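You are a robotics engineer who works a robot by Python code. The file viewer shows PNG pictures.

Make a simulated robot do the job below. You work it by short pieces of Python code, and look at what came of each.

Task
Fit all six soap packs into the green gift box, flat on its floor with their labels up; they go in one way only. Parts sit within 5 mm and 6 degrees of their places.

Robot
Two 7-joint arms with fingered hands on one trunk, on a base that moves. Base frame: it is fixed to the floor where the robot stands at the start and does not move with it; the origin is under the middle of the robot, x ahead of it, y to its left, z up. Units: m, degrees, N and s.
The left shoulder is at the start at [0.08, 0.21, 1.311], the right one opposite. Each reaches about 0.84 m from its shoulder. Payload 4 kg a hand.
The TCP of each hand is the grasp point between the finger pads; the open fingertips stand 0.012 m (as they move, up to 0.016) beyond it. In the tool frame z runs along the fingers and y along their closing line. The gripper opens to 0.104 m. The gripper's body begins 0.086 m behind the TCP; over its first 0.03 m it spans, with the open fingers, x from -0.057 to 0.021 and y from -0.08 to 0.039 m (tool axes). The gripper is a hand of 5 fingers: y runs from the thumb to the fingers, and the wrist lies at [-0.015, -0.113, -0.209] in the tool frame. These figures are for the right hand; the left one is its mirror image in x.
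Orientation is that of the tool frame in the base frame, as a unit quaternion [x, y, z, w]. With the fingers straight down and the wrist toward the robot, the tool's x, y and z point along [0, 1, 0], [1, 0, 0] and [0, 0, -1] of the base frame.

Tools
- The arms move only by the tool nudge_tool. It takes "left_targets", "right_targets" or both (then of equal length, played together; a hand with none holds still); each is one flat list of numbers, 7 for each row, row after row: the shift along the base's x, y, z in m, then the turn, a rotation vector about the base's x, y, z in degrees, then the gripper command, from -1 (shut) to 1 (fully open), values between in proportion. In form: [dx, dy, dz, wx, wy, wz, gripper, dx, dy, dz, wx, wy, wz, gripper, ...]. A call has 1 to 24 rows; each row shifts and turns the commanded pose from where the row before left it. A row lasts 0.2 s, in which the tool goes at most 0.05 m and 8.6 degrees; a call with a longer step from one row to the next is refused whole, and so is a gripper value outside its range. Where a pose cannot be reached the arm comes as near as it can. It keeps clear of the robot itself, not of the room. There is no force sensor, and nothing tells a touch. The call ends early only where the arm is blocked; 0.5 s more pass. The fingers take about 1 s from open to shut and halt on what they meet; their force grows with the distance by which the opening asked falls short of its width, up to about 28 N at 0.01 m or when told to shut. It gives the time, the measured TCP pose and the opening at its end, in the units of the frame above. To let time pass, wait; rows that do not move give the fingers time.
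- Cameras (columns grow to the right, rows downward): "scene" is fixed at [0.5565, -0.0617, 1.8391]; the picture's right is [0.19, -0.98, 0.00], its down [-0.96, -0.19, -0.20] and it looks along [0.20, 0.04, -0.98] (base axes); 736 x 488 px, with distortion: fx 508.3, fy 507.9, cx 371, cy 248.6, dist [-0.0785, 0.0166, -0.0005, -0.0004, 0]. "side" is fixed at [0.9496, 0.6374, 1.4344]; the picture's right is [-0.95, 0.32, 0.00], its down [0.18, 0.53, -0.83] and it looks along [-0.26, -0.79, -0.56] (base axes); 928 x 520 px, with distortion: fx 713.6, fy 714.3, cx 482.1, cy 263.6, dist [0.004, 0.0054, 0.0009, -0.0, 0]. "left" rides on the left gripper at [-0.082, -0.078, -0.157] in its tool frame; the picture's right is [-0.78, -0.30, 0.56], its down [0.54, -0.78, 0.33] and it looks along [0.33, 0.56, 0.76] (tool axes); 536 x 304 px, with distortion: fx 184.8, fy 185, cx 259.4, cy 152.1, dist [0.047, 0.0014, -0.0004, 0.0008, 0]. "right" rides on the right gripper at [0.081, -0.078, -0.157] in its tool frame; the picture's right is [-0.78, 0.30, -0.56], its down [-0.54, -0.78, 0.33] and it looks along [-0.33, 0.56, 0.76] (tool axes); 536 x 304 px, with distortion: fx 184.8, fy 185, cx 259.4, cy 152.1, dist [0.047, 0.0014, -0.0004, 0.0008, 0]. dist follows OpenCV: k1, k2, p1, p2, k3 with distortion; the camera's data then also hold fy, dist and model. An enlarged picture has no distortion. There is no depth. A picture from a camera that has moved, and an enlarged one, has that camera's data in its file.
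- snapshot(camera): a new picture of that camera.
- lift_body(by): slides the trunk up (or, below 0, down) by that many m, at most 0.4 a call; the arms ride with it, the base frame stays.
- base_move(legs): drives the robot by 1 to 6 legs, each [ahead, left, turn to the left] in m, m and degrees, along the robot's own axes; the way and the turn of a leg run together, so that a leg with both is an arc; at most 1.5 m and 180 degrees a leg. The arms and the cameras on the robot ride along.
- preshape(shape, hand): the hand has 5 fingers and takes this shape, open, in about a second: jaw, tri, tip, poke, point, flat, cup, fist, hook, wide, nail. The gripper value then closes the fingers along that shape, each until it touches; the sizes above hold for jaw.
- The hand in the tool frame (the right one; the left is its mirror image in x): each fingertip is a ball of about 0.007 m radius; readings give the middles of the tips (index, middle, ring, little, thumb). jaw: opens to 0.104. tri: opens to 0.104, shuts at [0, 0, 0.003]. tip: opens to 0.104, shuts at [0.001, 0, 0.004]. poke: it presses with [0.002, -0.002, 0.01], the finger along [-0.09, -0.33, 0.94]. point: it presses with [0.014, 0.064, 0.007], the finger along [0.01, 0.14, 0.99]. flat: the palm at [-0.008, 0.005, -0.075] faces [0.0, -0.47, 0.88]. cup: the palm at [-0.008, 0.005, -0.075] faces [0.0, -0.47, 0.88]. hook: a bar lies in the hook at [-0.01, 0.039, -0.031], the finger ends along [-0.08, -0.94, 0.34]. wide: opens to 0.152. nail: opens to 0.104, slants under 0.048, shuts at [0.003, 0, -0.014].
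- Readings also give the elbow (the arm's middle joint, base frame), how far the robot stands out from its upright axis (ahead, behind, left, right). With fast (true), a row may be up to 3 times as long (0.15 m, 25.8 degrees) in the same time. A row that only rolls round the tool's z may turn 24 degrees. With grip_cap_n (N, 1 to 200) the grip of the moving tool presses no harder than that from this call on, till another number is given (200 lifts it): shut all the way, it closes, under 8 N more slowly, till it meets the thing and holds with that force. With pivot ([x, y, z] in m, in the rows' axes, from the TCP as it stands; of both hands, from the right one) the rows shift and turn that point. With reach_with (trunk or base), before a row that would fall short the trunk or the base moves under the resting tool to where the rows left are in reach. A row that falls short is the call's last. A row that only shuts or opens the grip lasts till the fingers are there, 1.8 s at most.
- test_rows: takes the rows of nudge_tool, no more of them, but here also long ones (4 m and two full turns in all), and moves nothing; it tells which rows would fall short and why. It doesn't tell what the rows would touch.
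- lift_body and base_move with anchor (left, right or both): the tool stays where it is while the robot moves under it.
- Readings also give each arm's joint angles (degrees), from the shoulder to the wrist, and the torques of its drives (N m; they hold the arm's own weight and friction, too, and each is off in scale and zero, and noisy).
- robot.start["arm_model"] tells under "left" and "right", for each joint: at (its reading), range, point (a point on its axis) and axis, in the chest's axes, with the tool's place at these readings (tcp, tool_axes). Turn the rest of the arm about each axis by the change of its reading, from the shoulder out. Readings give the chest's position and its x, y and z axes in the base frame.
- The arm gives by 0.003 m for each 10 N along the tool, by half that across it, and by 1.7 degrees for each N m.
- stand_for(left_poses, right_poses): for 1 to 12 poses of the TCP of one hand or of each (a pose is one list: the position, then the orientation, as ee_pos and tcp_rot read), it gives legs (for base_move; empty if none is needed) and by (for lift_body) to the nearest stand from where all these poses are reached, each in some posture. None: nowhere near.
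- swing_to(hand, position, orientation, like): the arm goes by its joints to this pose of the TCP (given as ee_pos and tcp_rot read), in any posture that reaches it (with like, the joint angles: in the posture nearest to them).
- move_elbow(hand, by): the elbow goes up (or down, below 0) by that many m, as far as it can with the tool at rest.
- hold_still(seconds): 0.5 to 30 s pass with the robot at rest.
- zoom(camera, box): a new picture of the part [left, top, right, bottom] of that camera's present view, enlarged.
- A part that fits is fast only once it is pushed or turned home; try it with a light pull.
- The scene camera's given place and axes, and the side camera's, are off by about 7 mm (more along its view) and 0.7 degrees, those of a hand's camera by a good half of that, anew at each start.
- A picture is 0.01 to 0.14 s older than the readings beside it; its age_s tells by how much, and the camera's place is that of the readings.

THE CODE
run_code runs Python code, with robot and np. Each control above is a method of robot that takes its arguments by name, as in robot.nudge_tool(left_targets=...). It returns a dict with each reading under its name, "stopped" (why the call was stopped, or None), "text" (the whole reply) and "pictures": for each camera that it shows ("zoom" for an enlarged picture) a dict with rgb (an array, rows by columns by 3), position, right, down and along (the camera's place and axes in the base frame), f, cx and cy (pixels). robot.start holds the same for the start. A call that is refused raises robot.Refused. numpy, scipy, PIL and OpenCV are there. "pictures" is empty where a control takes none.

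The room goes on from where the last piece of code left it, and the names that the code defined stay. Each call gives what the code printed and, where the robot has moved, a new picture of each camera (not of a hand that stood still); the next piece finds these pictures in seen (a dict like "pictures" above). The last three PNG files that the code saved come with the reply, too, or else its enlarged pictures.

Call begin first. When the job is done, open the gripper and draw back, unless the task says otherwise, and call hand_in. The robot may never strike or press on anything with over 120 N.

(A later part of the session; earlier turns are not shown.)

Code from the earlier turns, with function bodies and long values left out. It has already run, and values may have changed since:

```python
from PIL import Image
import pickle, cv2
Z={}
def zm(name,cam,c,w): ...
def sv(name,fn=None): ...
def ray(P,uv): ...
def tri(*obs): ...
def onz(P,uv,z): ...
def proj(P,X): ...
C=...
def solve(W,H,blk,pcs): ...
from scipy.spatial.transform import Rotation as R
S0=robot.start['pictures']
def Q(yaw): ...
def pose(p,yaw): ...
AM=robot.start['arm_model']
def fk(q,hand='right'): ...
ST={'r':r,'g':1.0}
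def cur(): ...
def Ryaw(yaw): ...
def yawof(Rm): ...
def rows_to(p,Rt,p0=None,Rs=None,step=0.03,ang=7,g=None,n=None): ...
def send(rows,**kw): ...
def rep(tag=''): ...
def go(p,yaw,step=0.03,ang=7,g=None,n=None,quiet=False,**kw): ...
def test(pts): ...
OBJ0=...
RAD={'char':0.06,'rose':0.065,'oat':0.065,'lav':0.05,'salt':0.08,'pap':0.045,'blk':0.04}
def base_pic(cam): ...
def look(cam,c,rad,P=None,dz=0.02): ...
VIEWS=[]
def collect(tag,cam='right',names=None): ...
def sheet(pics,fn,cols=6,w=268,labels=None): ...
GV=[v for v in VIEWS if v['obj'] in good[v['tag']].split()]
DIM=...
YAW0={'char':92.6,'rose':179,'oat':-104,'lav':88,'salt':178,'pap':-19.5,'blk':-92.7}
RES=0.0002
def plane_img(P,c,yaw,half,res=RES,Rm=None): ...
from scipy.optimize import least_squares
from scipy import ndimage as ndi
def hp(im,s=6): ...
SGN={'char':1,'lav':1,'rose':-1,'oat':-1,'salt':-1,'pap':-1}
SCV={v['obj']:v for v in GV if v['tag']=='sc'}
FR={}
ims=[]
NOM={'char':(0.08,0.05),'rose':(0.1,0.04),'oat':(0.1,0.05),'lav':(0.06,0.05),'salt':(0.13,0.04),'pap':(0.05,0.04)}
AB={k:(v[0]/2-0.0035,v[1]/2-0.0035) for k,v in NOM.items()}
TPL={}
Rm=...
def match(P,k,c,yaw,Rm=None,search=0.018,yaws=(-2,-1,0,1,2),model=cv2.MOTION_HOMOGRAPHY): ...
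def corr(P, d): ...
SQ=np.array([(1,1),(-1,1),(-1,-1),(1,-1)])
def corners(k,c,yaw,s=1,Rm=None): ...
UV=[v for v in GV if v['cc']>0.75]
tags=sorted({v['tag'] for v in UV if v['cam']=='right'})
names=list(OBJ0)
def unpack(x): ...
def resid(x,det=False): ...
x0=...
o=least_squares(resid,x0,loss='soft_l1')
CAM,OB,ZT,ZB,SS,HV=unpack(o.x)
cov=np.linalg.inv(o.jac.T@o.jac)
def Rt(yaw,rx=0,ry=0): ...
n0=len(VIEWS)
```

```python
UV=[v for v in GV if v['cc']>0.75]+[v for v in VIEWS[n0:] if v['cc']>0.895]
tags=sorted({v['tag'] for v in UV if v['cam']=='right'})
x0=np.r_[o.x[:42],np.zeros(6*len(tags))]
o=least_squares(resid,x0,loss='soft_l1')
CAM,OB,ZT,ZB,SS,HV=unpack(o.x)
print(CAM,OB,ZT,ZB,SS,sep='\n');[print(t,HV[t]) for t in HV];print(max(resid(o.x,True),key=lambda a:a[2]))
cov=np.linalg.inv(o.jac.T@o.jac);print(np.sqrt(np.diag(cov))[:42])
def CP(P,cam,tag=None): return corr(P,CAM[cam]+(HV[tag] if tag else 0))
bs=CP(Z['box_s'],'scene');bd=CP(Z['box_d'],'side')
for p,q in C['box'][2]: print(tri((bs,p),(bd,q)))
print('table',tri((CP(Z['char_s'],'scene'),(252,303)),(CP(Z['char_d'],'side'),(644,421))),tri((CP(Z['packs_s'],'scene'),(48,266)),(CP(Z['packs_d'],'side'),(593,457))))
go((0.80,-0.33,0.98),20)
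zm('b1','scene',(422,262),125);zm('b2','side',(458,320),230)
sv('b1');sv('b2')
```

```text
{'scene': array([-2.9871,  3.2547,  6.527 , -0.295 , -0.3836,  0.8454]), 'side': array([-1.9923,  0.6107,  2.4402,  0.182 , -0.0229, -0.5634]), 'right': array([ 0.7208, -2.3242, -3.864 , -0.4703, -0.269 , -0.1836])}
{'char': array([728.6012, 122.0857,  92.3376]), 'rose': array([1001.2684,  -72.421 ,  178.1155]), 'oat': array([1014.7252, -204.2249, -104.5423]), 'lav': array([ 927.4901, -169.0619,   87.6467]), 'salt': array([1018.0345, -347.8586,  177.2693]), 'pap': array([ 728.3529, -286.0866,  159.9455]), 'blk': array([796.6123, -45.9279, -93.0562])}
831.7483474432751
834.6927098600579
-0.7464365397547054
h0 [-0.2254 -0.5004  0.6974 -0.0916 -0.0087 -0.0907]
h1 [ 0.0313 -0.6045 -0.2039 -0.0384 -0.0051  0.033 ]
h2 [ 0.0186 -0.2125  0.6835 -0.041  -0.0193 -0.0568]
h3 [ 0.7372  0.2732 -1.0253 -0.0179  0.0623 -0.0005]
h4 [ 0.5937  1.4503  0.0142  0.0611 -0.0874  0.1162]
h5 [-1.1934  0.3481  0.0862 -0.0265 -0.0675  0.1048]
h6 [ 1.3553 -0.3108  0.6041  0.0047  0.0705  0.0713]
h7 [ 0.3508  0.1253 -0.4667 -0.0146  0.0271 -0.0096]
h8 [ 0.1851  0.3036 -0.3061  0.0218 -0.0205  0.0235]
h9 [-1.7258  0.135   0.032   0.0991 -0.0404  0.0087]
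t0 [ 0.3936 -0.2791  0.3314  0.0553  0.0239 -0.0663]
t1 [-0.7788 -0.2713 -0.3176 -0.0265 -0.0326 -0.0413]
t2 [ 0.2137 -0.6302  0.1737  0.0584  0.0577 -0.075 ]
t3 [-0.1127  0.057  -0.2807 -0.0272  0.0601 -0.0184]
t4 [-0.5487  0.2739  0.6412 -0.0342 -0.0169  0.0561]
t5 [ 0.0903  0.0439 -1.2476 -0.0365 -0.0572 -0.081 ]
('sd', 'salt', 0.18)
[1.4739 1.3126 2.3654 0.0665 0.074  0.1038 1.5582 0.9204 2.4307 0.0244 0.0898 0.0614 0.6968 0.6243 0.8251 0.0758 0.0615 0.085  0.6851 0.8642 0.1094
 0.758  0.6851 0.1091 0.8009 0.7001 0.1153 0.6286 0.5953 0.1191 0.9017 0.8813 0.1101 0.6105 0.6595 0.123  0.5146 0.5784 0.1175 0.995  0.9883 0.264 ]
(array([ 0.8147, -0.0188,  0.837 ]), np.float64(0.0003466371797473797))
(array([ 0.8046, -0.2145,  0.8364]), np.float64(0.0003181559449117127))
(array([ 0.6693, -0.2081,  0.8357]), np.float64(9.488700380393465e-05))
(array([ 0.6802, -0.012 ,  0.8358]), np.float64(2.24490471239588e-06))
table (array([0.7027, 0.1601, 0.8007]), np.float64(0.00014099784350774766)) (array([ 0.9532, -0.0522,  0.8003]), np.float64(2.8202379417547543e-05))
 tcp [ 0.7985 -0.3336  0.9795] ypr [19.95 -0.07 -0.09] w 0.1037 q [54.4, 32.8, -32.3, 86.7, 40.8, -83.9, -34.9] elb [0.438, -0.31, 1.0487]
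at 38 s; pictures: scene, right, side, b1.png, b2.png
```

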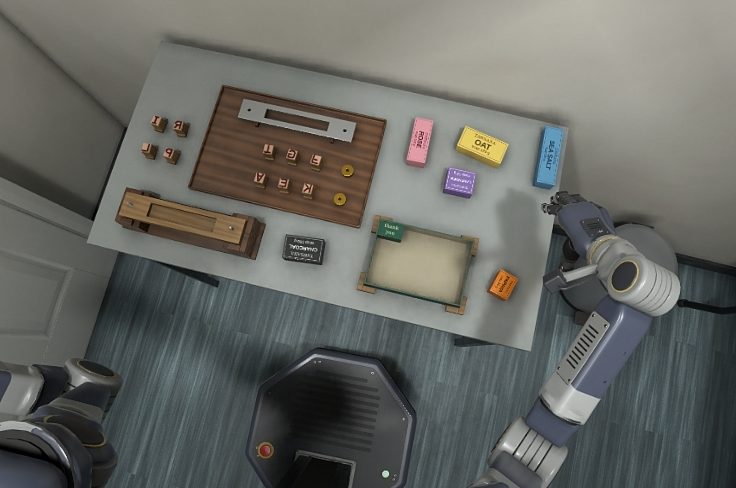

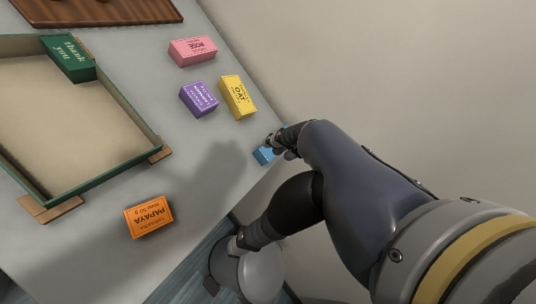

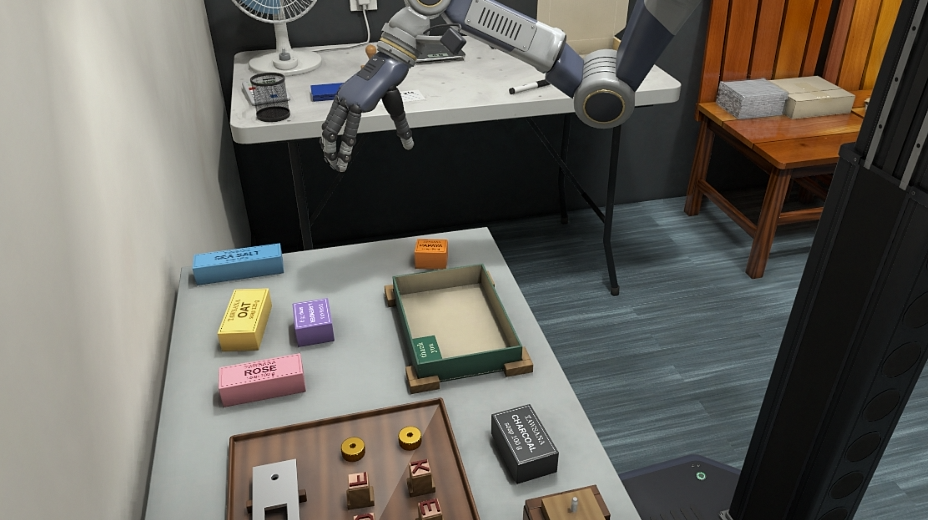

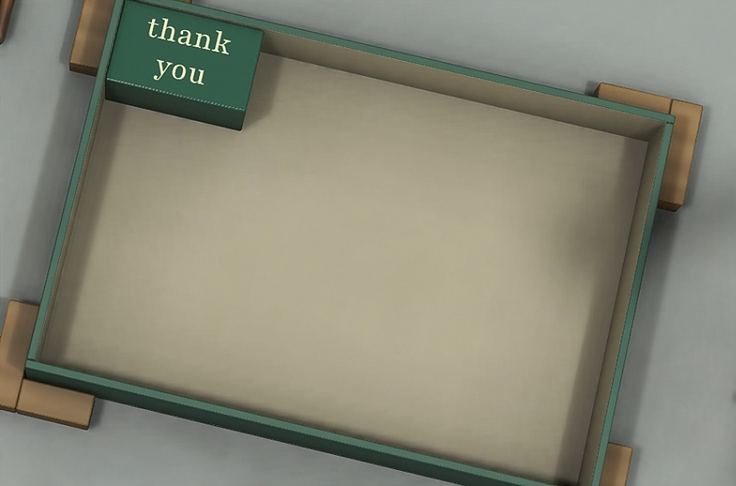

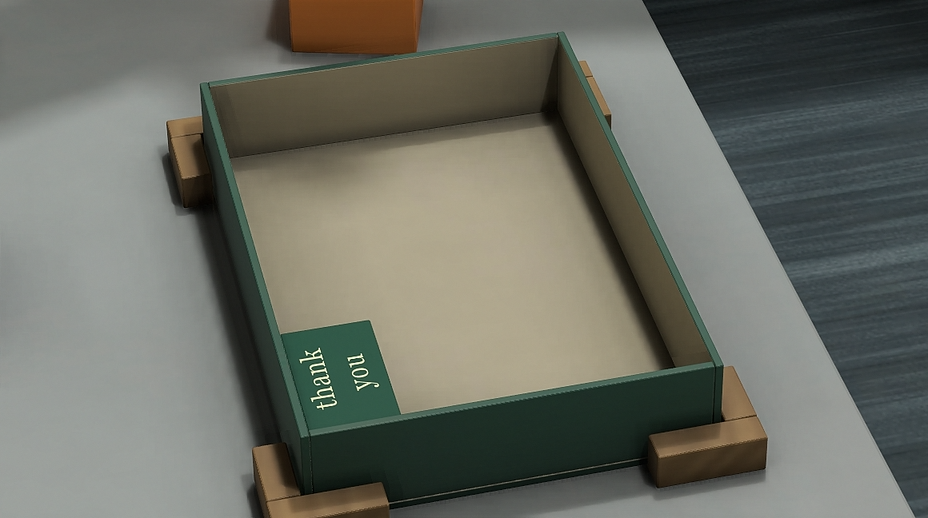

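```python
BY=-3.0;BC=np.array([0.7422,-0.1133,0.8362])
def Rz(a): return R.from_euler('z',a,degrees=True).as_matrix()
def b2w(x,y,z=0.8362): 
    v=BC+Rz(BY)@np.array([x,y,0]);v[2]=z;return v
def w2b(p): return (Rz(BY).T@(np.array(p)-BC))[:2]
def prof(P,pts_fn,ts):
    out=[]
    for t in ts:
        uv=proj(P,pts_fn(t));ok=(uv[:,0]>1)&(uv[:,0]<P['rgb'].shape[1]-2)&(uv[:,1]>1)&(uv[:,1]<P['rgb'].shape[0]-2)
        out.append([ndi.map_coordinates(P['rgb'][...,c].astype(float),[uv[ok,1],uv[ok,0]],order=1).mean() if ok.any() else 0 for c in range(3)])
    return np.array(out)
def edges(pr,ts,n=2):
    g=np.linalg.norm(np.gradient(ndi.gaussian_filter1d(pr,1.5,axis=0),axis=0),axis=1)
    i=[j for j in range(1,len(g)-1) if g[j]>g[j-1] and g[j]>=g[j+1]];i=sorted(i,key=lambda j:-g[j])[:n]
    return [(round(float(ts[j])*1e3,2),round(float(g[j]),1)) for j in sorted(i)]
for nm,P in (('scene',CP(Z['b1'],'scene')),('scene0',bs),('side',CP(Z['b2'],'side'))):
    for s in(1,-1):
        ts=s*np.arange(0.062,0.071,0.00005)
        print(nm,'x',[edges(prof(P,lambda t:np.array([b2w(t,y) for y in np.linspace(a,a+0.03,40)]),ts),ts) for a in(-0.08,0.0)])
        ts=s*np.arange(0.092,0.101,0.00005)
        print(nm,'y',[edges(prof(P,lambda t:np.array([b2w(x,t) for x in np.linspace(a,a+0.03,40)]),ts),ts) for a in(-0.055,0.0)])
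    ts=np.arange(0.04,0.052,0.00005);print(' blk y',edges(prof(P,lambda t:np.array([b2w(x,t,0.8347) for x in np.linspace(0.04,0.06,40)]),ts),ts))
    ts=np.arange(0.032,0.039,0.00005);print(' blk x',edges(prof(P,lambda t:np.array([b2w(t,y,0.8347) for y in np.linspace(0.05,0.09,40)]),ts),ts))
print('floor',tri((CP(Z['b1'],'scene'),(579,483)),(CP(Z['b2'],'side'),(547,111))))
for k in NOM:
    P=CP(SCV[k]['P'],'scene');c=np.array([OB[k][0]*1e-3,OB[k][1]*1e-3,ZT*1e-3]);M=Rz(OB[k][2]);a,b=NOM[k][0]/2,NOM[k][1]/2;e=[]
    for s in(1,-1):
        ts=s*np.arange(a-0.0025,a+0.001,0.00005);e+=edges(prof(P,lambda t:np.array([c+M@[t,y,0] for y in np.linspace(-b*.7,b*.7,40)]),ts),ts,1)
    for s in(1,-1):
        ts=s*np.arange(b-0.0025,b+0.001,0.00005);e+=edges(prof(P,lambda t:np.array([c+M@[y,t,0] for y in np.linspace(-a*.7,a*.7,40)]),ts),ts,1)
    print(k,e)
```

```text
scene x [[(65.75, 5.0), (68.15, 4.2)], [(66.0, 4.8), (68.9, 6.8)]]
scene y [[(98.45, 6.4), (99.0, 4.7)], [(98.25, 5.3), (98.8, 5.2)]]
scene x [[(-65.35, 5.7), (-67.65, 7.1)], [(-65.15, 6.3), (-67.5, 7.5)]]
scene y [[(-95.25, 4.8), (-97.25, 5.0)], [(-95.0, 5.7), (-97.9, 4.2)]]
 blk y [(45.55, 4.3), (46.1, 3.6)]
 blk x [(36.25, 8.4), (36.9, 5.8)]
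scene0 x [[(65.85, 3.3), (68.85, 3.0)], [(66.15, 3.4), (69.0, 5.2)]]
scene0 y [[(98.4, 4.8), (99.15, 3.6)], [(98.2, 3.7), (98.9, 3.7)]]
scene0 x [[(-65.05, 5.5), (-67.6, 5.0)], [(-65.15, 4.5), (-67.45, 6.6)]]
scene0 y [[(-95.35, 2.7), (-97.25, 3.7)], [(-97.35, 3.4), (-98.05, 4.1)]]
 blk y [(45.5, 3.5), (46.2, 3.1)]
 blk x [(36.25, 7.8), (37.05, 5.1)]
side x [[(65.65, 6.2), (68.35, 7.1)], [(65.9, 13.0), (68.45, 7.5)]]
side y [[(95.25, 4.3), (97.95, 6.6)], [(95.15, 11.3), (97.9, 7.1)]]
side x [[(-68.0, 9.2), (-70.7, 7.3)], [(-65.35, 6.5), (-67.75, 12.3)]]
side y [[(-94.75, 2.0), (-98.35, 3.8)], [(-94.9, 3.3), (-95.8, 5.2)]]
 blk y [(45.15, 2.0), (45.9, 12.4)]
 blk x [(36.3, 19.9), (36.8, 3.7)]
floor (array([ 0.6777, -0.2049,  0.8038]), np.float64(0.0013347088737548655))
char [(39.1, 14.5), (-39.55, 2.3), (23.95, 19.7), (-24.95, 5.8)]
rose [(49.2, 9.3), (-48.6, 5.6), (19.45, 14.0), (-19.15, 13.9)]
oat [(49.1, 15.1), (-49.3, 16.5), (23.95, 8.5), (-24.5, 8.6)]
lav [(29.15, 7.7), (-29.2, 5.7), (24.4, 9.3), (-23.45, 4.7)]
salt [(64.0, 8.1), (-63.4, 3.8), (19.25, 6.0), (-19.35, 7.6)]
pap [(24.1, 9.8), (-24.0, 6.3), (19.1, 6.6), (-19.35, 8.0)]
at 38 s; pictures: none, as the robot has not moved
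```

```python
BC=b2w(0.0003,0.0001);BY=-3.12
ZTOP=0.8317;HP_=0.031
HALF={k:(v[0]/2-0.00075,v[1]/2-0.00075) for k,v in NOM.items()};HALF['blk']=(0.0215,0.0125)
POSE={k:(np.array([OB[k][0]*1e-3,OB[k][1]*1e-3,ZB*1e-3 if k=='blk' else ZTOP]),Rz(OB[k][2])) for k in OB}
SCV['pap']=dict(P=look('scene',OBJ0['pap'],0.045))
MT={}
for k in POSE:
    c,M=POSE[k];a,b=HALF[k];im=plane_img(CP(SCV[k]['P'],'scene'),c,0,(a+0.004,b+0.004),Rm=M)
    H_,W_=im.shape[:2];m=int(round((0.004+0.0011)/RES))
    im=cv2.copyMakeBorder(im[m:H_-m,m:W_-m],m,m,m,m,cv2.BORDER_REPLICATE)
    h=hp(im,4);ps=[];hw=14
    for y in np.linspace(m+hw,H_-1-m-hw,int((H_-2*m)/22)):
        for x in np.linspace(m+hw,W_-1-m-hw,int((W_-2*m)/22)):
            x=int(round(x));y=int(round(y));T=h[y-hw:y+hw+1,x-hw:x+hw+1]
            if T.std()<0.25*h.std()+0.004: continue
            gy,gx=np.gradient(T);S=np.array([[(gx*gx).sum(),-(gx*gy).sum()],[-(gx*gy).sum(),(gy*gy).sum()]]);w,V=np.linalg.eigh(S)
            ratio=w[0]/w[1];Wt=np.array([V[:,1],V[:,0]*(np.sqrt(ratio) if ratio>0.12 else 0)])
            ps.append((x,y,T.copy(),Wt))
    MT[k]=dict(im=im,h=h,ps=ps,shape=(H_,W_),hw=hw)
def patches(P,k,c,M,sr=6,thr=0.8):
    mt=MT[k];H_,W_=mt['shape'];hw=mt['hw'];a,b=HALF[k];pad=sr+2
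    im=plane_img(P,c,0,((W_-1)/2*RES+pad*RES,(H_-1)/2*RES+pad*RES),Rm=M);h=hp(im,4);out=[]
    for x,y,T,Wt in mt['ps']:
        win=h[y+pad-hw-sr:y+pad+hw+sr+1,x+pad-hw-sr:x+pad+hw+sr+1]
        s=cv2.matchTemplate(win,T,cv2.TM_CCOEFF_NORMED)
        yy,xx=np.mgrid[-sr:sr+1,-sr:sr+1];s2=s-0.03*(xx**2+yy**2)/sr**2
        j,i=np.unravel_index(np.argmax(s2),s.shape)
        if s[j,i]<thr or i in(0,2*sr) or j in(0,2*sr): continue
        def sub(l,c_,r): 
            d=l-2*c_+r;return float(np.clip(0.5*(l-r)/d,-.6,.6)) if d<-1e-6 else 0
        dx=i-sr+sub(s[j,i-1],s[j,i],s[j,i+1]);dy=j-sr+sub(s[j-1,i],s[j,i],s[j+1,i])
        q=np.array([(x-(W_-1)/2)*RES,-(y-(H_-1)/2)*RES,0]);qo=q+[dx*RES,-dy*RES,0]
        out.append((q,proj(P,c+M@qo)[0],Wt))
    return out
def coarse(P,k,c,M,search=0.01,yaws=(-3,-1.5,0,1.5,3)):
    mt=MT[k];H_,W_=mt['shape'];m=27;T=mt['h'][m:-m,m:-m];T=np.tanh(T/(2*T.std()));best=None
    for dy in yaws:
        M2=M@Rz(dy);h=hp(plane_img(P,c,0,((T.shape[1]-1)/2*RES+search,(T.shape[0]-1)/2*RES+search),Rm=M2),4);h=np.tanh(h/(2*mt['h'].std()))
        s=cv2.matchTemplate(h,T,cv2.TM_CCOEFF_NORMED);_,mx,_,loc=cv2.minMaxLoc(s)
        if best is None or mx>best[0]: best=(mx,c+M2@[(loc[0]-(s.shape[1]-1)/2)*RES,-(loc[1]-(s.shape[0]-1)/2)*RES,0],M2)
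    return best
def pres(P,obs,c,M):
    uv=np.array([o_[1] for o_ in obs]);q=np.array([o_[0] for o_ in obs]);Wt=np.array([o_[2] for o_ in obs])
    d=((uv[:,0]-P['cx'])/P['f'])[:,None]*P['right']+((uv[:,1]-P['cy'])/P['f'])[:,None]*P['down']+P['along']
    n=M[:,2];t=((c-P['position'])@n)/(d@n);X=(P['position']+d*t[:,None]-c)@M
    return np.einsum('nij,nj->ni',Wt,(X-q)[:,:2]).ravel()*1e3
def fit(k,views,c,M,flat=False,statics=(),search=0.01,verbose=True,zsig=None):
    """views: list of (cam,P corrected); statics: list of (name,P of the hand camera at the same pose)"""
    c=np.array(c,float);c0=c.copy();hd=np.zeros(6);obs=[]
    for cam,P in views:
        sc,c1,M1=coarse(P,k,c,M,search);ob=patches(P,k,c1,M1,sr=8) if sc>0.15 else []
        obs.append(ob)
    sob=[]
    for n,P in statics:
        sc,c1,M1=coarse(P,n,*POSE[n],0.005,yaws=(0,));sob.append(patches(P,n,c1,M1) if sc>0.15 else [])
    for it in range(3):
        def ap(x): return c+x[:3]*1e-3,R.from_rotvec(x[3:6],degrees=True).as_matrix()@M
        def f(x):
            c2,M2=ap(x);out=[x[6:]/[.9,.9,.9,.08,.08,.08]]
            for (cam,P),ob in zip(views,obs):
                if len(ob)>=4: out.append(pres(corr(P,x[6:]) if cam=='right' else P,ob,c2,M2)/0.15)
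            for (n,P),ob in zip(statics,sob):
                if len(ob)>=4: out.append(pres(corr(P,x[6:]),ob,*POSE[n])/0.15)
            out.append(M2[:2,2]*57.3/(0.01 if flat else 5));out.append([(c2[2]-c0[2])*1e3/(zsig or (0.01 if flat else 5))])
            return np.concatenate(out)
        o_=least_squares(f,np.r_[np.zeros(6),hd],loss='soft_l1' if it==0 else 'cauchy');c,M=ap(o_.x);hd=o_.x[6:]
        if it<2:
            obs=[patches(corr(P,hd) if cam=='right' else P,k,c,M,sr=6-2*it) for cam,P in views]
    sd=np.sqrt(np.diag(np.linalg.pinv(o_.jac.T@o_.jac)))
    if verbose:
        e=R.from_matrix(Rz(BY).T@M).as_euler('ZYX',degrees=True)
        print(k,'c',c,'box xy',np.round(w2b(c)*1e3,1),'yaw(box)',round(e[0],2),'normal(box,deg)',np.round((Rz(BY).T@M[:,2])[:2]*57.3,1),'sd',np.round(sd[:6],2))
        print('   n',[(cam,len(ob),round(float(np.median(np.abs(pres(corr(P,hd) if cam=='right' else P,ob,c,M)[::2]))),2) if len(ob) else None) for (cam,P),ob in zip(views,obs)],'statics',[len(s) for s in sob],'hd',np.round(hd,2))
    return c,M,hd
for k in NOM:
    vs=[(v['cam'],CP(v['P'],v['cam'])) for v in GV if v['obj']==k and v['tag'] in('sd','sc')]
    print(len(MT[k]['ps']),POSE[k][0],OB[k][2]-BY);fit(k,vs,POSE[k][0]+[0.002,0.001,0.001],POSE[k][1])
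r=robot.preshape(shape='tri',hand='right');ST['r']=r;print(r['right_fingertips'],r['right_gripper_width'])
def grip(g,n=1,**kw):
    r=send([[0,0,0,0,0,0,g]]*n,**kw);return r
for w in (0.06,0.048,0.038):
    r=grip(w/0.104*2-1);print(w,r['right_gripper_width'],r['right_fingertips'])
zm('a','side',(370,120),200);sv('a')
```

```text
133 [0.7286 0.1221 0.8317] 95.45759075420399
char c [0.7287 0.122  0.8318] box xy [-26.6 234.1] yaw(box) 95.46 normal(box,deg) [ 0.  -0.1] sd [0.01 0.02 0.02 0.05 0.09 0.04]
   n [('side', 133, 0.04), ('scene', 133, 0.06)] statics [] hd [-0.  0.  0. -0.  0.  0.]
108 [ 1.0013 -0.0724  0.8317] 181.2355018544527
rose c [ 1.0012 -0.0724  0.8317] box xy [256.1  54.8] yaw(box) -178.75 normal(box,deg) [ 0.  -0.1] sd [0.02 0.02 0.02 0.07 0.05 0.04]
   n [('side', 108, 0.01), ('scene', 108, 0.01)] statics [] hd [ 0. -0.  0.  0.  0.  0.]
137 [ 1.0147 -0.2042  0.8317] -101.42228172148539
oat c [ 1.0147 -0.2042  0.8317] box xy [276.8 -76.1] yaw(box) -101.43 normal(box,deg) [-0.  0.] sd [0.01 0.02 0.02 0.03 0.05 0.03]
   n [('side', 137, 0.02), ('scene', 137, 0.0)] statics [] hd [ 0.  0. -0.  0. -0.  0.]
93 [ 0.9275 -0.1691  0.8317] 90.76666586312993
lav c [ 0.9275 -0.1691  0.8317] box xy [187.7 -45.7] yaw(box) 90.79 normal(box,deg) [-0. -0.] sd [0.01 0.02 0.02 0.05 0.07 0.05]
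   n [('side', 93, 0.01), ('scene', 93, 0.01)] statics [] hd [-0. -0. -0.  0. -0. -0.]
149 [ 1.018  -0.3479  0.8317] 180.38925716370997
salt c [ 1.018  -0.3478  0.8318] box xy [ 287.9 -219.3] yaw(box) -179.6 normal(box,deg) [-0. -0.] sd [0.01 0.02 0.01 0.04 0.03 0.03]
   n [('side', 149, 0.02), ('scene', 149, 0.02)] statics [] hd [-0. -0.  0. -0. -0.  0.]
80 [ 0.7284 -0.2861  0.8317] 163.06550347995827
pap c [ 0.7285 -0.2859  0.8318] box xy [  -4.6 -173.1] yaw(box) 163.05 normal(box,deg) [ 0. -0.] sd [0.02 0.02 0.02 0.07 0.08 0.08]
   n [('side', 80, 0.03), ('scene', 80, 0.03)] statics [] hd [ 0. -0.  0. -0.  0.  0.]
[[0.0093, 0.0576, 0.0035], [-0.0092, 0.0593, 0.0042], [-0.0246, -0.0071, -0.0524], [-0.0368, -0.0088, -0.0567], [0.0003, -0.0589, 0.0015]] 0.102
0.06 0.0592 [[0.0086, 0.0389, 0.0033], [-0.0077, 0.0368, 0.0038], [-0.0245, -0.0073, -0.0549], [-0.0357, -0.0077, -0.0616], [0.0, -0.0387, 0.0029]]
0.048 0.0475 [[0.0081, 0.0302, 0.004], [-0.0078, 0.0317, 0.0038], [-0.0245, -0.0073, -0.0549], [-0.037, -0.0078, -0.0621], [0.0007, -0.0322, 0.003]]
0.038 0.0375 [[0.0095, 0.0262, 0.0043], [-0.008, 0.0261, 0.0043], [-0.0245, -0.0073, -0.0549], [-0.0359, -0.0087, -0.062], [-0.0001, -0.0267, 0.0028]]
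at 43 s; pictures: scene, right, side, a.png
```

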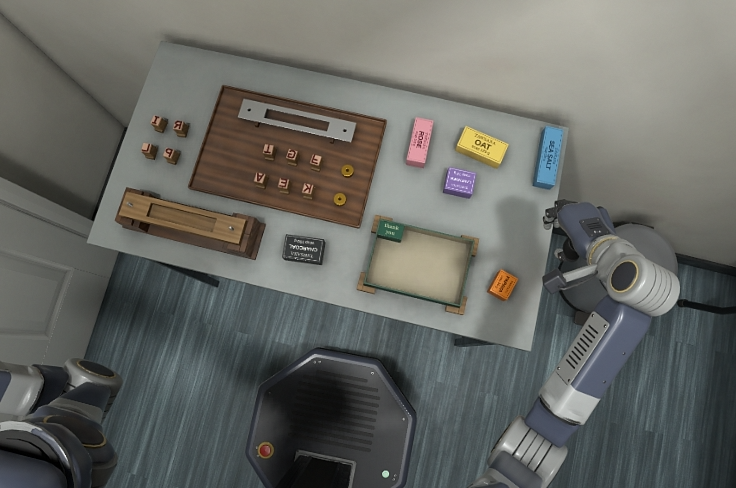

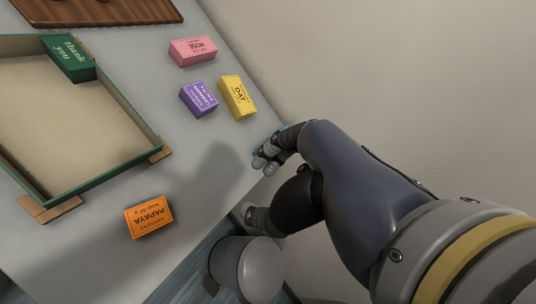

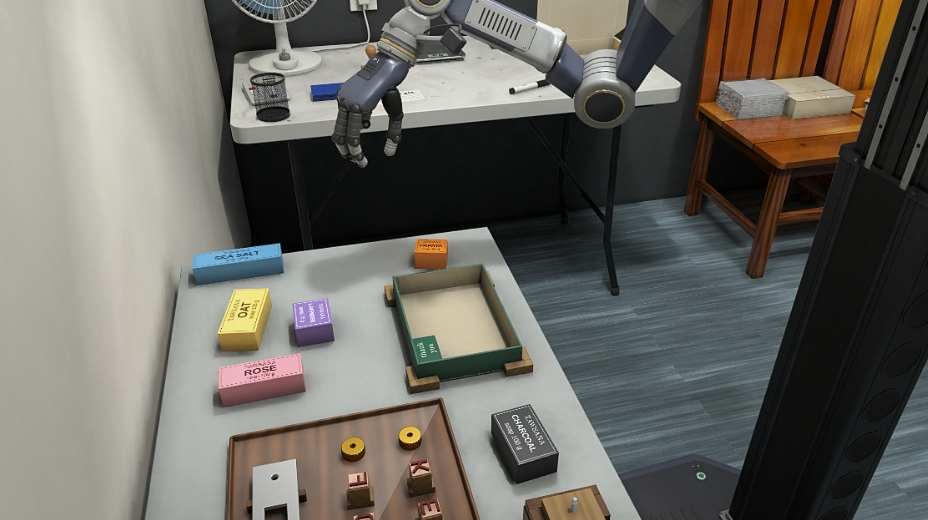

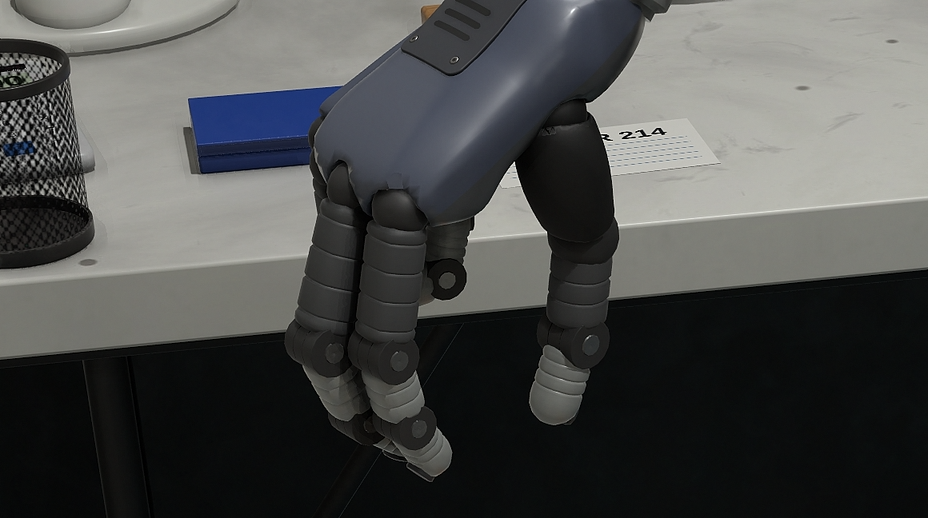

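```python
sc=CP(S0['scene'],'scene');sd_=CP(S0['side'],'side')
print('col',onz(sc,(297,452),0.2),onz(sc,(353,462),0.2),onz(sc,(297,452),0.3))
for uv in[(845,150),(730,515),(770,375)]:
    o_,d_=ray(sd_,uv)
    print([o_+d_*(y-o_[1])/d_[1] for y in(-0.05,0.11)])
print('edge',[onz(sc,uv,0.8005) for uv in[(88,243),(300,294),(530,349),(568,128),(162,41)]])
def ik(p,Rt_,base,dz,q0):
    ch=np.array([base[0]+0.002,base[1],1.3105+dz]);Rb=Rz(base[2]);pl=Rb.T@(np.array(p)-ch);Rl=Rb.T@Rt_.as_matrix()
    rg=np.array(AM['right']['range'])
    def f(q):
        pp,Rm,_=fk(q);return np.r_[(pp-pl)*1000,R.from_matrix(Rm@Rl.T).as_rotvec(degrees=True)*3,0.01*(q-q0)]
    o_=least_squares(f,np.clip(q0,rg[:,0]+4,rg[:,1]-4),bounds=(rg[:,0]+3,rg[:,1]-3));return np.round(o_.x),round(float(np.linalg.norm(o_.fun[:6])),1),Rb@fk(o_.x)[2][3]+ch
q0=np.array([20,30,-15,80,40,-95,-80.])
for base in[(0.42,0,0),(0.46,0,0),(0.5,0,0),(0.45,0.0,15)]:
  for dz in(-0.1,-0.18):
    print(base,dz)
    for nm,p,y in[('salt',(1.018,-0.348,0.83),87.3),('saltup',(1.018,-0.348,0.89),87.3),('rose',(1.001,-0.072,0.83),88),('plsalt',(0.738,-0.188,0.88),87)]:
        print('   ',nm,*ik(p,Ryaw(y),base,dz,q0))
```

```text
col [0.2083 0.1242 0.2   ] [ 0.2116 -0.0506  0.2   ] [0.2295 0.1129 0.3   ]
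[array([ 0.2106, -0.05  ,  1.0283]), array([0.3835, 0.11  , 1.1227])]
[array([ 0.2098, -0.05  ,  0.2566]), array([0.3829, 0.11  , 0.5312])]
[array([ 0.2186, -0.05  ,  0.6245]), array([0.3896, 0.11  , 0.8132])]
edge [array([0.6618, 0.5855, 0.8005]), array([0.6394, 0.1139, 0.8005]), array([ 0.6133, -0.3627,  0.8005]), array([ 1.1032, -0.3896,  0.8005]), array([1.157 , 0.5574, 0.8005])]
(0.42, 0, 0) -0.1
    salt [  26.   71.   -9.    5.   42.  -90. -116.] 7.6 [ 0.747  -0.3337  1.0954]
    saltup [  26.   76.  -11.    7.   45.  -97. -112.] 0.0 [ 0.7539 -0.3392  1.1188]
    rose [  3.  50. -14.  44.  47. -87. -81.] 0.0 [ 0.716  -0.2244  1.0037]
    plsalt [  81.   19.  -71.  114.   61. -112.  -70.] 0.0 [ 0.4949 -0.3045  0.9256]
(0.42, 0, 0) -0.18
    salt [  27.   75.  -11.   11.   45. -100. -110.] 0.0 [ 0.7525 -0.3408  1.0372]
    saltup [  27.   78.  -10.   17.   46. -107. -104.] 0.0 [ 0.755  -0.3448  1.0508]
    rose [  3.  54. -13.  52.  48. -97. -73.] 0.0 [ 0.731  -0.2269  0.9408]
    plsalt [  70.   36.  -60.  119.   80. -112.  -51.] 0.0 [ 0.5409 -0.3738  0.8825]
(0.46, 0, 0) -0.1
    salt [  30.   60.  -12.   25.   45.  -99. -111.] 0.0 [ 0.7534 -0.3388  1.0448]
    saltup [  31.   62.  -12.   34.   46. -107. -104.] 0.0 [ 0.7556 -0.3434  1.0513]
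    rose [  5.  41. -15.  58.  47. -91. -77.] 0.0 [ 0.7222 -0.2314  0.9737]
    plsalt [ 104.   28.  -96.  121.   69. -104.  -67.] 0.0 [ 0.4857 -0.3422  0.9462]
(0.46, 0, 0) -0.18
    salt [  31.   63.  -11.   36.   47. -109. -102.] 0.0 [ 0.758  -0.345   0.9761]
    saltup [  35.   68.  -24.   39.   62. -112.  -94.] 0.0 [ 0.7564 -0.3738  1.0042]
    rose [   5.   47.  -14.   66.   48. -101.  -68.] 0.0 [ 0.7436 -0.2325  0.9121]
    plsalt [  82.   35.  -69.  127.   83. -112.  -50.] 0.0 [ 0.5434 -0.3771  0.8812]
(0.5, 0, 0) -0.1
    salt [  34.   50.  -13.   43.   45. -106. -107.] 0.0 [ 0.7569 -0.3359  1.0043]
    saltup [  37.   54.  -17.   50.   51. -112.  -99.] 0.0 [ 0.7602 -0.3514  1.0177]
    rose [  7.  34. -17.  71.  46. -94. -73.] 0.0 [ 0.7287 -0.2351  0.9516]
    plsalt [ 104.   62. -115.  128.   86.  -70.  -63.] 0.0 [ 0.496  -0.4671  1.0792]
(0.5, 0, 0) -0.18
    salt [  40.   56.  -24.   51.   58. -112.  -96.] 0.0 [ 0.7573 -0.3676  0.9477]
    saltup [  45.   64.  -37.   54.   74. -112.  -87.] 0.0 [ 0.7552 -0.4049  0.9856]
    rose [   7.   40.  -16.   77.   48. -104.  -65.] 0.0 [ 0.7561 -0.2359  0.8896]
    plsalt [  96.   35.  -79.  134.   86. -112.  -51.] 0.0 [ 0.541  -0.3759  0.8832]
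(0.45, 0.0, 15) -0.1
    salt [  51.   53.  -10.   38.   42. -106. -111.] 0.0 [ 0.7646 -0.3182  1.0158]
    saltup [  54.   56.  -17.   45.   51. -112. -103.] 0.0 [ 0.7636 -0.3365  1.0289]
    rose [ 23.  33. -11.  71.  44. -98. -77.] 0.0 [ 0.726  -0.2058  0.9489]
    plsalt [ -39.  -26.   75.  126.   69. -112.  -76.] 0.0 [ 0.4844 -0.2829  0.9441]
(0.45, 0.0, 15) -0.18
    salt [  57.   59.  -25.   47.   59. -112. -100.] 0.0 [ 0.7593 -0.3526  0.9592]
    saltup [  62.   67.  -39.   49.   76. -112.  -91.] 0.0 [ 0.7541 -0.389   0.9981]
    rose [  22.   39.  -10.   78.   46. -108.  -69.] 0.0 [ 0.7539 -0.2068  0.8866]
    plsalt [ -62.  -45.   98.  132.   93. -107.  -56.] 0.0 [ 0.5154 -0.3814  0.9148]
at 43 s; pictures: none, as the robot has not moved
```

```python
def G(w): return float(np.clip(w/0.104*2-1,-1,1))
go((0.77,-0.32,0.96),45,g=G(0.06))
r=robot.base_move(legs=[[0.19,-0.005,0]]);ST['r']=r;print(r['stopped'],r['robot x, y, heading']);rep()
r=robot.lift_body(by=-0.06);ST['r']=r;rep()
test([((1.018,-0.348,0.885),87.3),((1.018,-0.348,0.83),87.3)])
```

```text
tcp [ 0.7722 -0.3185  0.9604] ypr [44.97  0.02 -0.26] w 0.0586 q [57.9, 34.6, -35.7, 81.1, 53.6, -91.2, -59.3] elb [0.4346, -0.3213, 1.0547]
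None [0.4767, 0.0256, 0.3]
 tcp [ 0.9683 -0.3204  0.9604] ypr [45.23  0.12 -0.3 ] w 0.0586 q [57.8, 34.6, -35.7, 81.2, 53.5, -91.2, -59.1] elb [0.6325, -0.3228, 1.0539]
 tcp [ 0.9678 -0.321   0.901 ] ypr [45.23  0.02 -0.26] w 0.0586 q [57.8, 34.7, -35.8, 81.1, 53.6, -91.1, -59.0] elb [0.6347, -0.3247, 0.9958]
every row is in reach
right fingertips at the last pose, as now bent (base frame): [[1.011, -0.31, 0.826], [1.028, -0.311, 0.826], [1.042, -0.356, 0.885], [1.053, -0.358, 0.892], [1.016, -0.386, 0.827]]
at 47 s; pictures: scene, right, left, side
```

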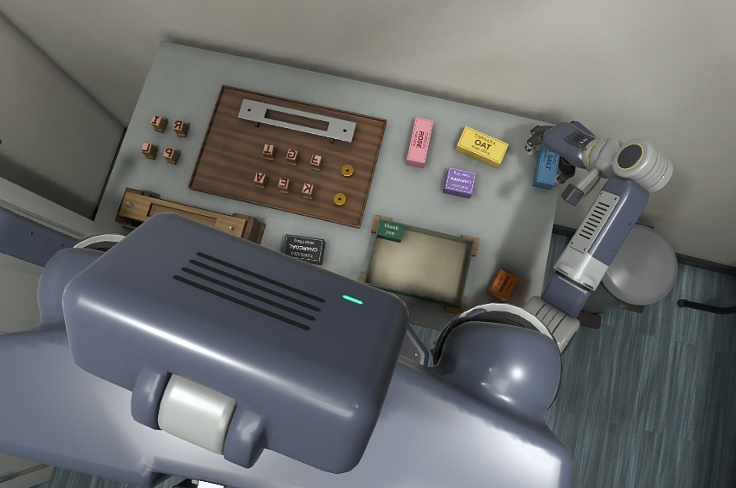

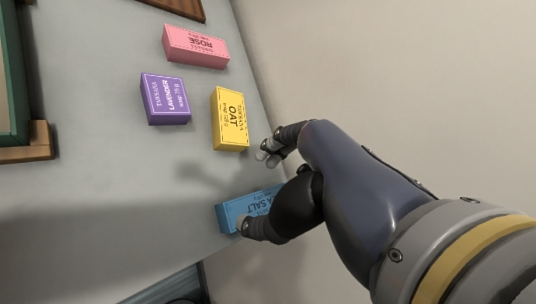

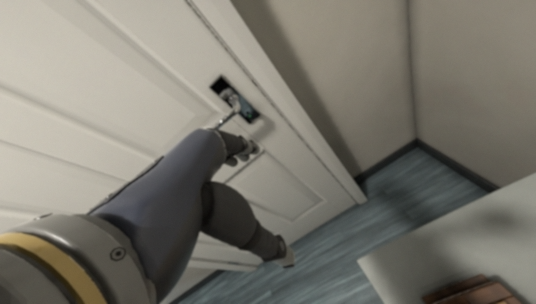

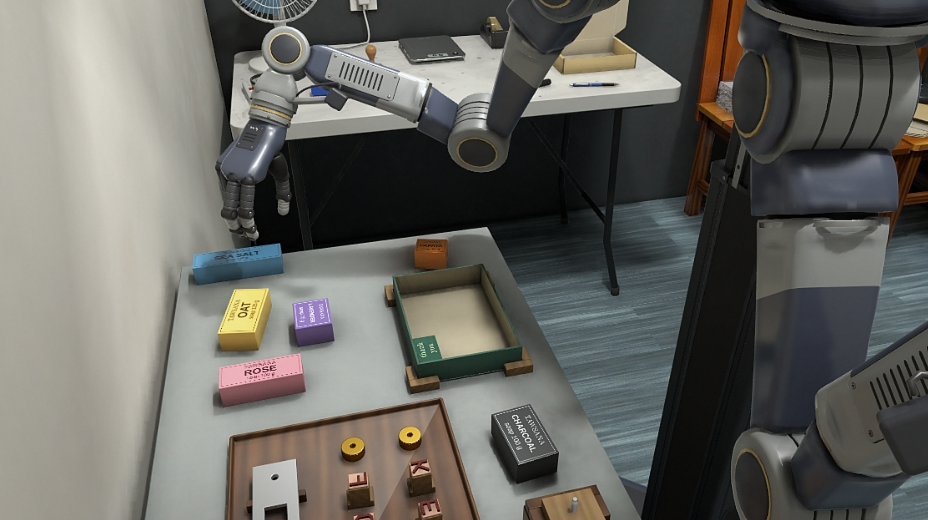

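```python
def hand_look(c,rad,P=None):
    P=P or base_pic('right');z=look('right',c,rad,P)
    return None if z is None else CP(z,'right')
def true_tcp(names,verbose=True):
    P0=base_pic('right');sob=[]
    for n in names:
        P=hand_look(POSE[n][0],RAD[n],P0)
        if P is None: continue
        sc,c1,M1=coarse(P,n,*POSE[n],0.008,yaws=(-1,0,1));ob=patches(P,n,c1,M1) if sc>0.15 else []
        if len(ob)>=6: sob.append((n,P,ob))
    def f(x): return np.concatenate([x/[1.2,1.2,1.2,.1,.1,.1]]+[pres(corr(P,x),ob,*POSE[n])/0.25 for n,P,ob in sob])
    x=least_squares(f,np.zeros(6),loss='cauchy').x if not sob else least_squares(f,least_squares(f,np.zeros(6),loss='soft_l1').x,loss='cauchy').x
    p,Rr=apply_hd(CP(P0,'right'),x)
    if verbose: print('true tcp',p,np.round(yawof(Rr),2),'diff mm',np.round((p-cur()[0])*1e3,1),[(n,len(ob)) for n,P,ob in sob])
    return p,Rr
def apply_hd(Pc,x):
    A=corr(Pc,np.zeros(6));B=corr(Pc,x);Ma=np.array([A['right'],A['down'],A['along']]).T;Mb=np.array([B['right'],B['down'],B['along']]).T
    D=Mb@Ma.T;p,Rr=cur();return B['position']+D@(p-A['position']),R.from_matrix(D)*Rr
go((1.018,-0.348,0.89),87.3);go((1.018,-0.348,0.855),87.3)
p,Rr=true_tcp(['salt','oat','lav','rose'])
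def pics(c,rad=0.08,cams=('right','side','scene')):
    out={}
    for cam in cams:
        z=look(cam,c,rad)
        if z is not None: out[cam]=CP(z,cam);Image.fromarray(z['rgb']).save('v_%s.png'%cam)
    return out
_=pics((1.018,-0.348,0.84),0.08,('right','side'))
```

```text
tcp [ 1.0196 -0.3499  0.8881] ypr [87.14 -0.22  0.23] w 0.0586 q [40.9, 61.5, -37.2, 31.7, 67.5, -99.7, -106.9] elb [0.7451, -0.3616, 1.0936]
 tcp [ 1.0178 -0.3486  0.8557] ypr [87.48  0.22 -0.35] w 0.0586 q [39.8, 59.8, -37.3, 28.1, 66.4, -96.0, -110.8] elb [0.7455, -0.3552, 1.0861]
true tcp [ 1.0164 -0.348   0.8555] [87.48  0.22 -0.33] diff mm [-1.4  0.6 -0.2] [('oat', 137), ('lav', 93), ('rose', 88)]
at 51 s; pictures: scene, right, side, v_right.png, v_side.png
```

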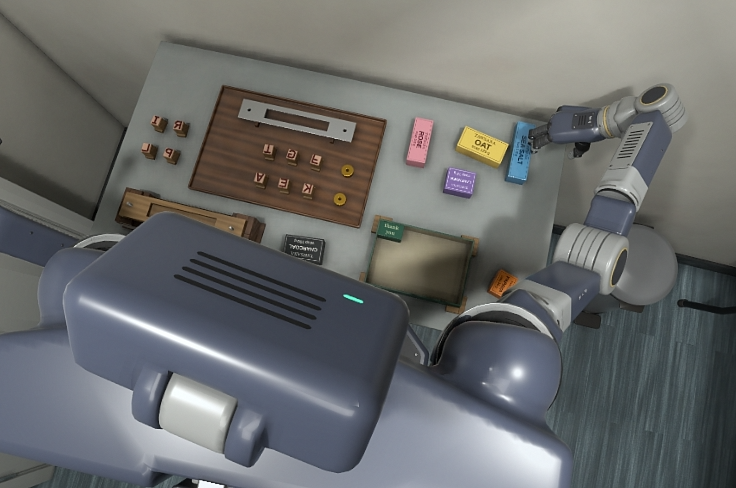

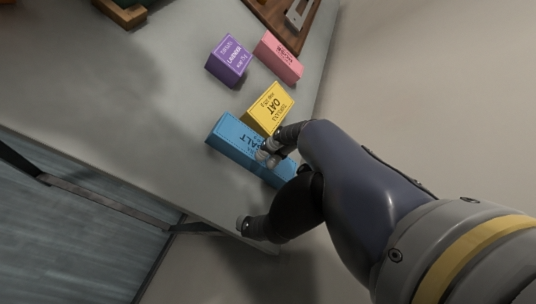

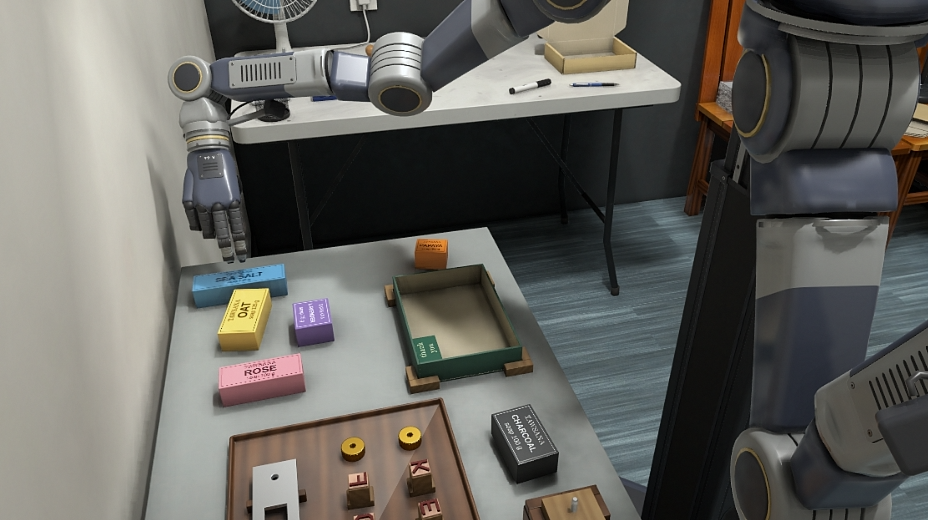

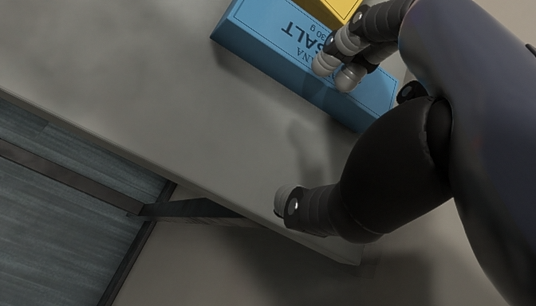

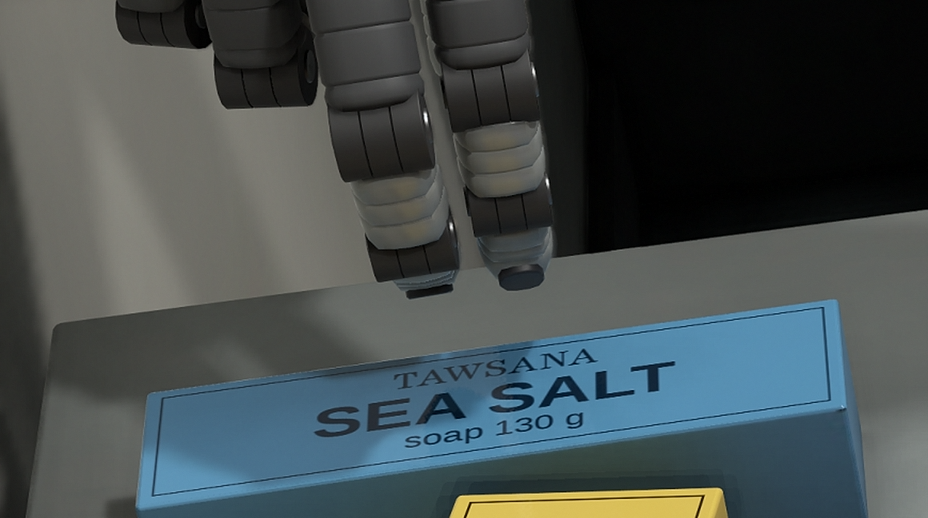

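```python
def refit(k,c=None,M=None,cams=('scene','side'),search=0.01,flat=True,store=True):
    c=POSE[k][0] if c is None else np.array(c);M=POSE[k][1] if M is None else M
    vs=[]
    for cam in cams:
        z=look(cam,c,RAD[k]+search*0.5)
        if z is not None: vs.append((cam,CP(z,cam)))
    c,M,_=fit(k,vs,c,M,flat=flat,search=search)
    if store: POSE[k]=(c,M)
    return c,M
old=dict(POSE)
P=CP(seen['scene'],'scene')
a=onz(P,(524,122),ZTOP);b=onz(P,(516,179),ZTOP);print(a,b)
refit('salt',(a+b)/2,search=0.015)
for k in('oat','lav','rose','char','pap','blk'):
    refit(k,store=False);print('   was',old[k][0])
print(ST['r']['text'])
zm('a','scene',(505,155),125);sv('a')
```

```text
[ 1.0823 -0.2844  0.8317] [ 0.9514 -0.2825  0.8317]
salt c [ 1.0177 -0.2874  0.8319] box xy [ 284.3 -159. ] yaw(box) -179.65 normal(box,deg) [ 0. -0.] sd [0.01 0.02 0.02 0.01 0.01 0.02]
   n [('scene', 134, 0.03), ('side', 148, 0.02)] statics [] hd [ 0. -0. -0.  0. -0.  0.]
oat c [ 1.0147 -0.2043  0.8317] box xy [276.8 -76.1] yaw(box) -101.43 normal(box,deg) [-0.  0.] sd [0.01 0.02 0.02 0.01 0.01 0.03]
   n [('scene', 137, 0.02), ('side', 137, 0.03)] statics [] hd [-0.  0. -0. -0.  0. -0.]
   was [ 1.0147 -0.2042  0.8317]
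lav c [ 0.9275 -0.1691  0.8317] box xy [187.8 -45.7] yaw(box) 90.79 normal(box,deg) [0. 0.] sd [0.01 0.02 0.02 0.01 0.01 0.05]
   n [('scene', 93, 0.02), ('side', 93, 0.02)] statics [] hd [ 0.  0. -0.  0. -0.  0.]
   was [ 0.9275 -0.1691  0.8317]
rose c [ 1.0012 -0.0723  0.8317] box xy [256.1  54.9] yaw(box) -178.73 normal(box,deg) [ 0. -0.] sd [0.02 0.02 0.02 0.01 0.01 0.03]
   n [('scene', 108, 0.01), ('side', 108, 0.02)] statics [] hd [ 0.  0. -0.  0.  0. -0.]
   was [ 1.0013 -0.0724  0.8317]
char c [0.7286 0.122  0.8318] box xy [-26.6 234.1] yaw(box) 95.46 normal(box,deg) [ 0. -0.] sd [0.01 0.02 0.02 0.01 0.01 0.04]
   n [('scene', 125, 0.06), ('side', 133, 0.07)] statics [] hd [ 0.  0.  0. -0.  0. -0.]
   was [0.7286 0.1221 0.8317]
pap c [ 0.7284 -0.286   0.8317] box xy [  -4.7 -173.3] yaw(box) 163.08 normal(box,deg) [-0. -0.] sd [0.02 0.02 0.01 0.01 0.01 0.07]
   n [('scene', 65, 0.02), ('side', 80, 0.03)] statics [] hd [ 0. -0.  0. -0.  0.  0.]
   was [ 0.7284 -0.2861  0.8317]
blk c [ 0.7966 -0.0459  0.8347] box xy [50.3 70.2] yaw(box) -89.93 normal(box,deg) [ 0. -0.] sd [0.03 0.02 0.01 0.01 0.01 0.13]
   n [('scene', 26, 0.01), ('side', 26, 0.01)] statics [] hd [-0. -0.  0. -0.  0. -0.]
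   was [ 0.7966 -0.0459  0.8347]
clock: 50.9
left_ee_pos: [0.6634, 0.6312, 1.071]
left_tcp_rot: [0.091, 0.992, 0.083, 0.012]
left_gripper_width: 0.1035
left_shape: jaw
left_fingertips: [[-0.0069, 0.058, 0.0027], [0.0112, 0.0593, 0.0045], [0.0272, 0.06, 0.0001], [0.0432, 0.0567, -0.0183], [-0.0002, -0.0585, 0.0019]]
left_joint angles: [74.4, 31.3, 1.7, 120.7, -2.7, -105.3, 1.5]
left_joint torques: [-0.3, 8.77, -0.28, 3.08, 0.03, 1.07, -0.02]
left_elbow: [0.595, 0.3669, 0.9841]
right_ee_pos: [1.0178, -0.3486, 0.8557]
right_tcp_rot: [0.022, 1.0, -0.002, 0.003]
right_gripper_width: 0.0586
right_shape: tri
right_fingertips: [[0.0098, 0.0369, 0.0033], [-0.0076, 0.0366, 0.0039], [-0.0245, -0.0073, -0.0549], [-0.0359, -0.0087, -0.062], [-0.0007, -0.0378, 0.0035]]
right_joint angles: [39.8, 59.8, -37.3, 28.1, 66.4, -96.0, -110.8]
right_joint torques: [-0.84, 14.85, 0.29, 5.88, 0.85, -0.25, -0.07]
right_elbow: [0.7455, -0.3552, 1.0861]
right joints allow a turn about the tool's z of: [240.0, -20.0]
trunk travel left (down, up): [-0.626, 0.214]
robot x, y, heading: [0.4765, 0.0257, 0.3]
stands out: [0.602, 0.27, 0.68, 0.546]
chest position: [0.4793, 0.0242, 1.2511]
chest axes: [[1.0, 0.0051, -0.002], [-0.0051, 1.0, -0.0001], [0.002, 0.0001, 1.0]]
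at 51 s; pictures: a.png
```

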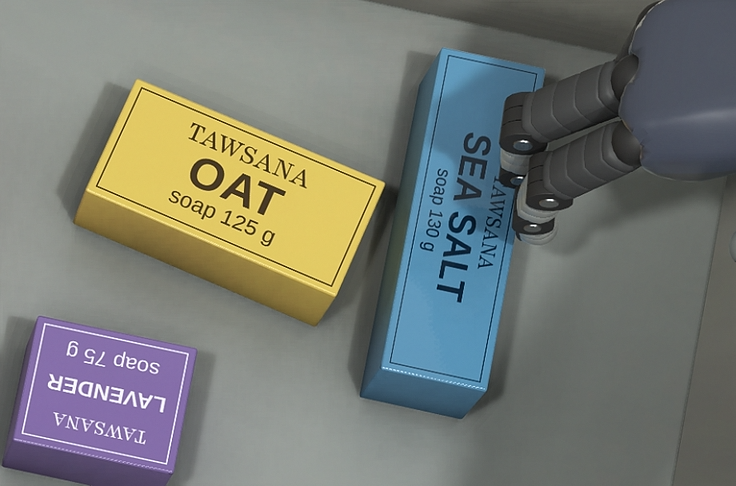

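```python
def yaw_of(M): return float(np.degrees(np.arctan2(M[1,0],M[0,0])))
go((1.01,-0.345,0.89),87.3)
c,M=POSE['oat'];yo=yaw_of(M)+90
test([((0.99,-0.25,0.89),40),((c[0],c[1],0.885),yo),((c[0],c[1],0.829),yo)])
go((0.99,-0.25,0.89),40);go((c[0],c[1],0.885),yo,g=G(0.068))
go((c[0],c[1],0.85),yo)
refit('oat',cams=('side',),store=False)
p,Rr=true_tcp(['oat','lav','rose','salt'])
print(ST['r']['right_fingertips'])
_=pics((c[0],c[1],0.84),0.07,('right','side'))
```

```text
tcp [ 1.0112 -0.3442  0.8896] ypr [87.02 -0.11  0.35] w 0.0586 q [42.2, 59.0, -36.5, 37.0, 66.4, -101.1, -104.4] elb [0.7369, -0.3606, 1.0812]
every row is in reach
right fingertips at the last pose, as now bent (base frame): [[1.05, -0.203, 0.826], [1.046, -0.219, 0.826], [0.999, -0.225, 0.885], [0.996, -0.235, 0.892], [0.975, -0.193, 0.827]]
 tcp [ 0.9888 -0.2492  0.8908] ypr [40.35 -0.05 -0.1 ] w 0.0586 q [49.7, 29.7, -37.4, 86.3, 46.0, -84.3, -46.2] elb [0.6386, -0.2954, 0.983]
 tcp [ 1.0136 -0.2033  0.8866] ypr [-14.95   0.09   0.07] w 0.0666 q [32.0, 22.0, -39.6, 95.2, -0.9, -78.4, 24.9] elb [0.6329, -0.25, 0.9707]
 tcp [ 1.0174 -0.2025  0.8501] ypr [-14.29   0.23  -0.11] w 0.0666 q [32.5, 19.0, -39.7, 90.8, -2.2, -71.5, 24.1] elb [0.6203, -0.2392, 0.9622]
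oat c [ 1.0147 -0.2043  0.8317] box xy [276.8 -76.1] yaw(box) -101.43 normal(box,deg) [-0.  0.] sd [0.02 0.02 0.01 0.01 0.01 0.04]
   n [('side', 137, 0.03)] statics [] hd [-0. -0. -0. -0. -0.  0.]
true tcp [ 1.0166 -0.2022  0.8508] [-14.3    0.22  -0.19] diff mm [-0.8  0.3  0.7] [('oat', 120), ('lav', 61), ('rose', 108)]
[[0.0084, 0.0408, 0.0041], [-0.0078, 0.0414, 0.0037], [-0.0245, -0.0073, -0.0549], [-0.0359, -0.0087, -0.062], [-0.0003, -0.0424, 0.0034]]
at 57 s; pictures: scene, right, side, v_right.png, v_side.png
```

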